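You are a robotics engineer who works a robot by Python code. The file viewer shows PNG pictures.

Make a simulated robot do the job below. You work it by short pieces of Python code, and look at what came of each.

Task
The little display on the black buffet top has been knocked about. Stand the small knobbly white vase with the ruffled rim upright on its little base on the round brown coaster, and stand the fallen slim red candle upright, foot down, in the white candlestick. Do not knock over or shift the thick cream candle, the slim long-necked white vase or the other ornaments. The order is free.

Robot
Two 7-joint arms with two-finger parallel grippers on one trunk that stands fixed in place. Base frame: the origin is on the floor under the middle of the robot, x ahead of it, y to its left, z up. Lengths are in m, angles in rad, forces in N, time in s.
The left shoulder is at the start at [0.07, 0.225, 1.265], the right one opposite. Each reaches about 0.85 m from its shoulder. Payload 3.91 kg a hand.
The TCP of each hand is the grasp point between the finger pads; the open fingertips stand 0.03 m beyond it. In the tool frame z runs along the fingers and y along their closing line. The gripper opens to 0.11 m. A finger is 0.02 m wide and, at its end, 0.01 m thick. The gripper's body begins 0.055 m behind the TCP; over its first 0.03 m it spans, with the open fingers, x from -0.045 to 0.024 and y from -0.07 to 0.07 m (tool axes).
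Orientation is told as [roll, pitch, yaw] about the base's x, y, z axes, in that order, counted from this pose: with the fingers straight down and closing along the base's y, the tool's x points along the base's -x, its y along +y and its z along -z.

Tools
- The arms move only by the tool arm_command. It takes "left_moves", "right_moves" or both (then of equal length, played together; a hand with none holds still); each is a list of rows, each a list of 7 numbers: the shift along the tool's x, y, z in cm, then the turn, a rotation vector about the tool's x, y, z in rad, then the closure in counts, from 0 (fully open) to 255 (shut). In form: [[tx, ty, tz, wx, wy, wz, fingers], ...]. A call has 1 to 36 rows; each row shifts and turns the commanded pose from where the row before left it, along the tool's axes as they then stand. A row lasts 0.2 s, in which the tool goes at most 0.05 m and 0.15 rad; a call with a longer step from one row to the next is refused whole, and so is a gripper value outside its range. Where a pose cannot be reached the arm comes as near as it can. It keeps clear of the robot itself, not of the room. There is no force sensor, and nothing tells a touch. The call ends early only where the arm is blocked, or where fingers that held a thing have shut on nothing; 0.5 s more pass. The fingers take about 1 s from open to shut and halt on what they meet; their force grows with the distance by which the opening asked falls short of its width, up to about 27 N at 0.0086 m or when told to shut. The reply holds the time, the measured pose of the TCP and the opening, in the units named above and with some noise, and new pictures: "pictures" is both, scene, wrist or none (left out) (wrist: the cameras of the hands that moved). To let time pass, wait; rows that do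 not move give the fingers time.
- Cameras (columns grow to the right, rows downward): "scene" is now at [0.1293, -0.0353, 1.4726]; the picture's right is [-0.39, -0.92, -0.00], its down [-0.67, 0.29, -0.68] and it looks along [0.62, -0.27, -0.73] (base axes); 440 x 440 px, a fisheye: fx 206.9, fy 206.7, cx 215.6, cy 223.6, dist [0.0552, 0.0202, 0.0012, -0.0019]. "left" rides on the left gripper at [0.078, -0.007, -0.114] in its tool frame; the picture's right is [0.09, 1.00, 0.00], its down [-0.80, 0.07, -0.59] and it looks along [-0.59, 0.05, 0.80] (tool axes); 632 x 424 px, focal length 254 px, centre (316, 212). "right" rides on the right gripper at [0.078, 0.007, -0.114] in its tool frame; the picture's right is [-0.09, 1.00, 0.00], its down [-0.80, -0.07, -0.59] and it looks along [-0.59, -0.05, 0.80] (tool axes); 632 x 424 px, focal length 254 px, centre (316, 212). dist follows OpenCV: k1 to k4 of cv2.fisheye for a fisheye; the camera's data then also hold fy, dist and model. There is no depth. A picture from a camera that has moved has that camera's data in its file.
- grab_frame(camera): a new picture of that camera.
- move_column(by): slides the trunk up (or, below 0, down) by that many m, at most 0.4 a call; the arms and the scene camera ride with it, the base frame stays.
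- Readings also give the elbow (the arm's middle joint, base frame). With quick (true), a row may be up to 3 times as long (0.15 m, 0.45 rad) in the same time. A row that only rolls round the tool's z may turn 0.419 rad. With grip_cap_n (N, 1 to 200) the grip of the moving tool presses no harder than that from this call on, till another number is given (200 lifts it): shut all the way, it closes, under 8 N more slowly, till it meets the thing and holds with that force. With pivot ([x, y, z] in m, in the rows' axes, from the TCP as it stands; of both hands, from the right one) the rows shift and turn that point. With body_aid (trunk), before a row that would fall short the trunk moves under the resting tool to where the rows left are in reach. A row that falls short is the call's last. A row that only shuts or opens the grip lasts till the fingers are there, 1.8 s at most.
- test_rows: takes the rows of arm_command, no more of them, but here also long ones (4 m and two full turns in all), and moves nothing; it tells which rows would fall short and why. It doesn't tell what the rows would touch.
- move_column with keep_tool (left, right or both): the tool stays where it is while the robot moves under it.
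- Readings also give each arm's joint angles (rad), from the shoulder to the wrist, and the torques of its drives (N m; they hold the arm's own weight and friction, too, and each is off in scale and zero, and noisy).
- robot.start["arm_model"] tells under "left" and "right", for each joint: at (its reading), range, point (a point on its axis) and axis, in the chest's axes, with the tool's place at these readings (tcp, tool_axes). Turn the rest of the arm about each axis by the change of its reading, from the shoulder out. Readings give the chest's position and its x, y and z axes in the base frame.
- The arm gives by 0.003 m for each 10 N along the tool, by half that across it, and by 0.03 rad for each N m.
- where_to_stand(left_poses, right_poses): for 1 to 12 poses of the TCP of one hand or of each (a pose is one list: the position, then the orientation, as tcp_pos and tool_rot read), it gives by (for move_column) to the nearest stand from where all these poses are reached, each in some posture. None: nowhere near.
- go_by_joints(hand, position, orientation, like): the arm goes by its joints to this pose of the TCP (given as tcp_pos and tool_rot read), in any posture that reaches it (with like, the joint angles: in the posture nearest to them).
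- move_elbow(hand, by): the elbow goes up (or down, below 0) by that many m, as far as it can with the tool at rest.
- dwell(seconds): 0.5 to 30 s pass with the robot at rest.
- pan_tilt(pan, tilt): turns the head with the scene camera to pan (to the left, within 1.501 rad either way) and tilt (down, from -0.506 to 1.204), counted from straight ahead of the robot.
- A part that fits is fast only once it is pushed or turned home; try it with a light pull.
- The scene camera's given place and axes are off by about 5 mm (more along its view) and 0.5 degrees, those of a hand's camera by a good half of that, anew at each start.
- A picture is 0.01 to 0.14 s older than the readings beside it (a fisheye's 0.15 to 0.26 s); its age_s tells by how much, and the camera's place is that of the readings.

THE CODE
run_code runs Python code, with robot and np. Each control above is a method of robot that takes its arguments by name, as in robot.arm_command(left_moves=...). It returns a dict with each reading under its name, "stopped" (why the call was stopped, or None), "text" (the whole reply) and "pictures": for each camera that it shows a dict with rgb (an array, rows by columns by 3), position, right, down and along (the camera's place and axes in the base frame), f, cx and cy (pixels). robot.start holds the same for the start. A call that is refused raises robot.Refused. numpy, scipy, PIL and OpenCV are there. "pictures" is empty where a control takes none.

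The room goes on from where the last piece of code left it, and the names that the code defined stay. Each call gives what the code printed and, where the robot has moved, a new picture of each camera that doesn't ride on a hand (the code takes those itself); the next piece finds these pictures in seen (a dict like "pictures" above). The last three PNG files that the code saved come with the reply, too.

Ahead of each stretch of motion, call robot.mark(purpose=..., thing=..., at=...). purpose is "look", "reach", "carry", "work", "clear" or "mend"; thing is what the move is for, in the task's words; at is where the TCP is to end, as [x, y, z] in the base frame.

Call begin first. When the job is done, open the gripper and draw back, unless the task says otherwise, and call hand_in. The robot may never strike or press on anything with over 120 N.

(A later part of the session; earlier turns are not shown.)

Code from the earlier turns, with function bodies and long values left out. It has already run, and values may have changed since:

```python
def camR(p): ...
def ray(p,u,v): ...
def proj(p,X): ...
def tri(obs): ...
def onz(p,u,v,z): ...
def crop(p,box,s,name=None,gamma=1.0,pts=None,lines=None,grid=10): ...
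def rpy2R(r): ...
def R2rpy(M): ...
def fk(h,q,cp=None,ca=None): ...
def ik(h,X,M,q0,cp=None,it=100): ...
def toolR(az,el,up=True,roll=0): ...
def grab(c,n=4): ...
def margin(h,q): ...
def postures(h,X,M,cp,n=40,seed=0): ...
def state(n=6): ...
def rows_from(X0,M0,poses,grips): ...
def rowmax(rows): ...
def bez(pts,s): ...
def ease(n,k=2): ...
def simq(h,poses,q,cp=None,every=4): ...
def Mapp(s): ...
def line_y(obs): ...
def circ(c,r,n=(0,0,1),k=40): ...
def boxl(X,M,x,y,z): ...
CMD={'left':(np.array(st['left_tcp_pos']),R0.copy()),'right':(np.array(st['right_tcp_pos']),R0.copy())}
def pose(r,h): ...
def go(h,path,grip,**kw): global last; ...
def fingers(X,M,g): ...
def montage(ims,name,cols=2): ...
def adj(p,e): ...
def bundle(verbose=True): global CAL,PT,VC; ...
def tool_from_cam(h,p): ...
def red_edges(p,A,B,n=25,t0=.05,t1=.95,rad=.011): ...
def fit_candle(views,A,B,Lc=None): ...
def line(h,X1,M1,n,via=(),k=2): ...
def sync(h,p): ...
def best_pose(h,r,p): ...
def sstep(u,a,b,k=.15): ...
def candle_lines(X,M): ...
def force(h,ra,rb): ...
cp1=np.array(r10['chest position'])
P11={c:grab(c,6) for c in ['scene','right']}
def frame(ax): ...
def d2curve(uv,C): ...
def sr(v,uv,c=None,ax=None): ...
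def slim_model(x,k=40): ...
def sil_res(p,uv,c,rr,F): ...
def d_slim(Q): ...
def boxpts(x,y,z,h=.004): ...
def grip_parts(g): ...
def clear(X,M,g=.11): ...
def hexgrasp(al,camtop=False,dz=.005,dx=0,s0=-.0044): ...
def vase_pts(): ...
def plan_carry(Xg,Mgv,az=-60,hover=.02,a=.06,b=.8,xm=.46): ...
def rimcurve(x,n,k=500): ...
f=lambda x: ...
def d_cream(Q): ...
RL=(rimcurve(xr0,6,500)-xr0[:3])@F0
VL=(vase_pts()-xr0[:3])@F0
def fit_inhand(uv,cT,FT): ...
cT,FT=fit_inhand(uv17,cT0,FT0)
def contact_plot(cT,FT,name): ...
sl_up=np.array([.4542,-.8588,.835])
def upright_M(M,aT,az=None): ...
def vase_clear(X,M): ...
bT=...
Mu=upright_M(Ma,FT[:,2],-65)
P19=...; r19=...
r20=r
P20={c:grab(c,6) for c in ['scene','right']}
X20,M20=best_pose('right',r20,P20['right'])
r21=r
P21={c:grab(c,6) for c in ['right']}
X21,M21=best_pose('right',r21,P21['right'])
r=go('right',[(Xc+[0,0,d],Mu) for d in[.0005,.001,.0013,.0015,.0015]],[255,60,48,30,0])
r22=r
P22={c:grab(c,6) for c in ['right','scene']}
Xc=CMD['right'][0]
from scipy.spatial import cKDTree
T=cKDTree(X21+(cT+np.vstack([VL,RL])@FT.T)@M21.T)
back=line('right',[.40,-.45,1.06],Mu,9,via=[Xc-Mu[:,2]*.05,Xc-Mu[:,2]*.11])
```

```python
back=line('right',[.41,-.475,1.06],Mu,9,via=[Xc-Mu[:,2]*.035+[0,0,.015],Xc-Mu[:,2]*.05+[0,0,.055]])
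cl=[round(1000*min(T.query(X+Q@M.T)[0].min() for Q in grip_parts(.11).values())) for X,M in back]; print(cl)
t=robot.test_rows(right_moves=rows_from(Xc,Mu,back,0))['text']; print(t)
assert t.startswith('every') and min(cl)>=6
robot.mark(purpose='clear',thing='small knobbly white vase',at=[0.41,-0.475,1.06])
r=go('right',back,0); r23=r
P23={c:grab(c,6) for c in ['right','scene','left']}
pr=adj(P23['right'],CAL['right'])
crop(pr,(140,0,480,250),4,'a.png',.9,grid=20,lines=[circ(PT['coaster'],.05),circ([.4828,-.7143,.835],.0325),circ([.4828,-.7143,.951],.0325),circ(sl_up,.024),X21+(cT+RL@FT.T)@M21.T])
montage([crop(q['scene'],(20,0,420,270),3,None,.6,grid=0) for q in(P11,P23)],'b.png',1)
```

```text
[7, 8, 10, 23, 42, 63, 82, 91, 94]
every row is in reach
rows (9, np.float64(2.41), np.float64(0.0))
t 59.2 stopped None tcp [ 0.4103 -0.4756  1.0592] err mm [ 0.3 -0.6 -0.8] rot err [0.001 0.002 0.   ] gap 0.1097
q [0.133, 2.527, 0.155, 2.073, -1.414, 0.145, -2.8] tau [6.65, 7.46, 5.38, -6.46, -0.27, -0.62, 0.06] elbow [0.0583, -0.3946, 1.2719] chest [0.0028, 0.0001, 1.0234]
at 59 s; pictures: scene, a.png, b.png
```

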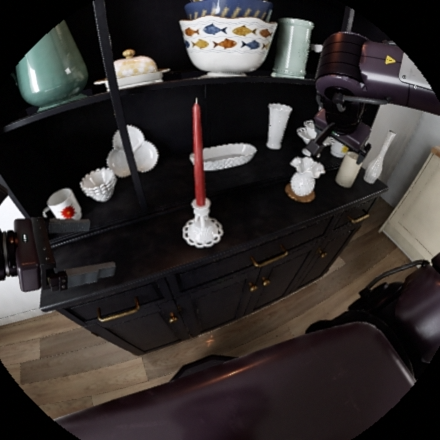

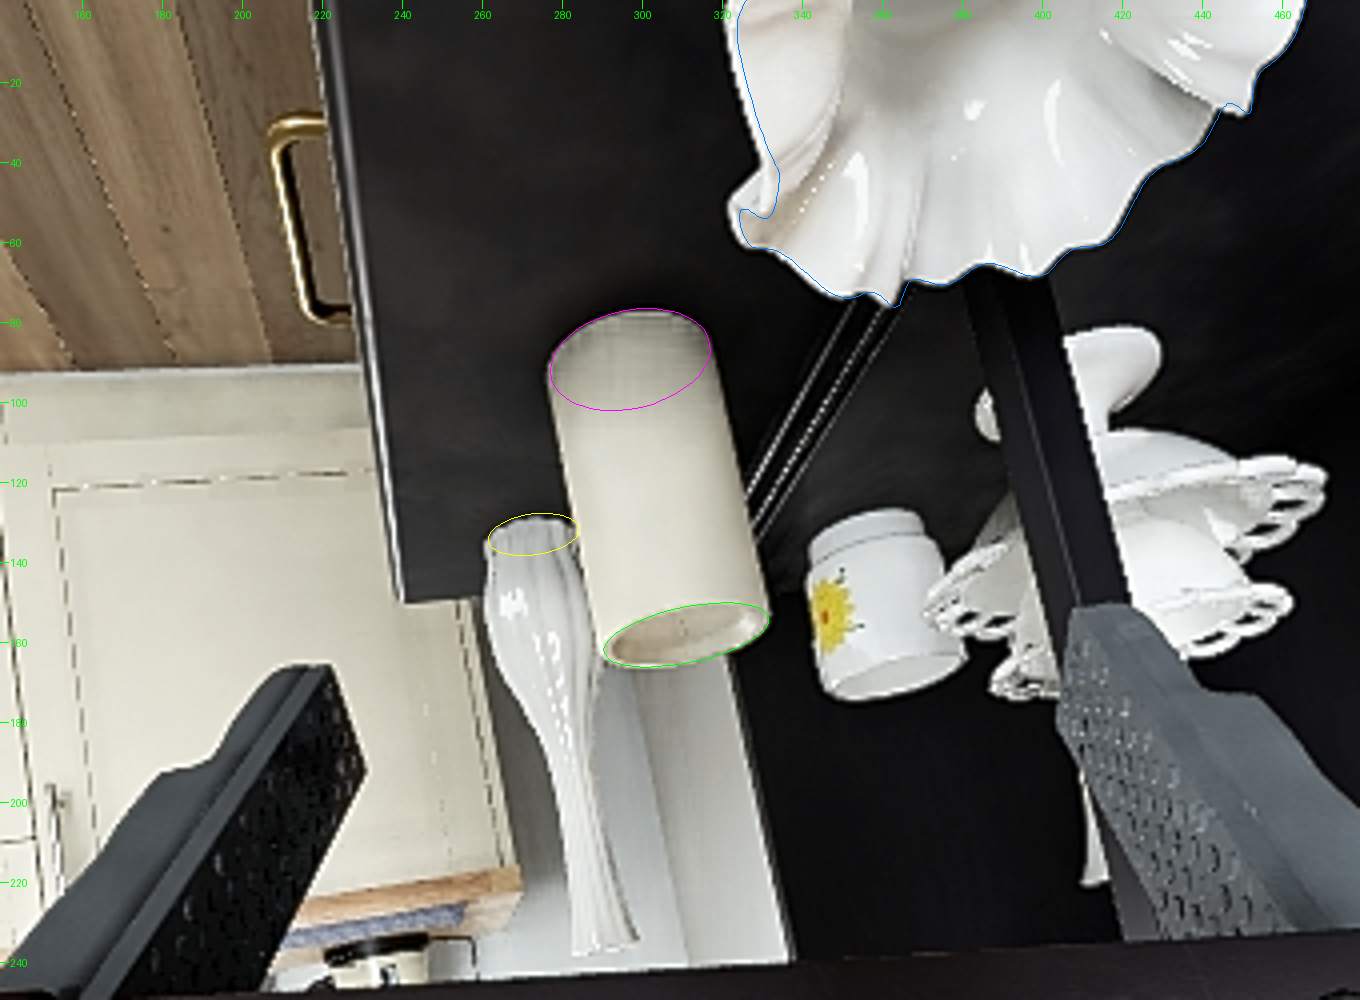

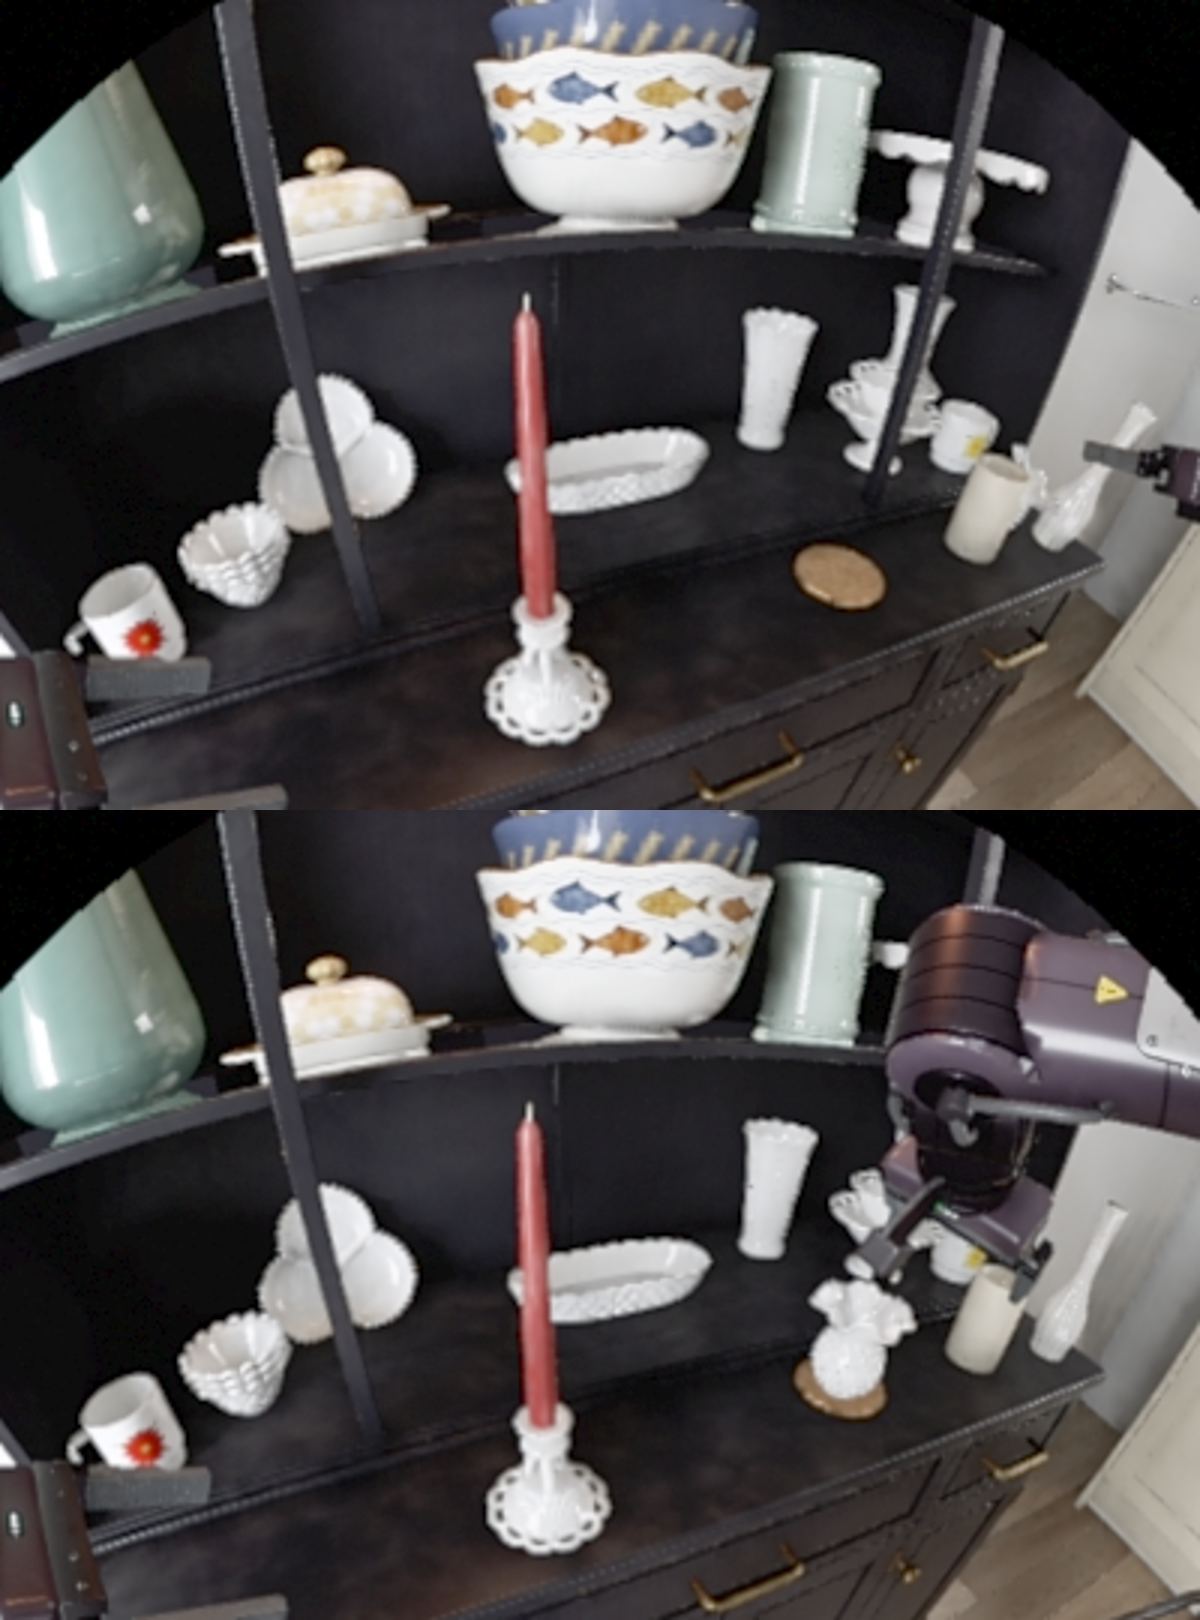

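Request:
hand_in()

```text
Handed in.
```

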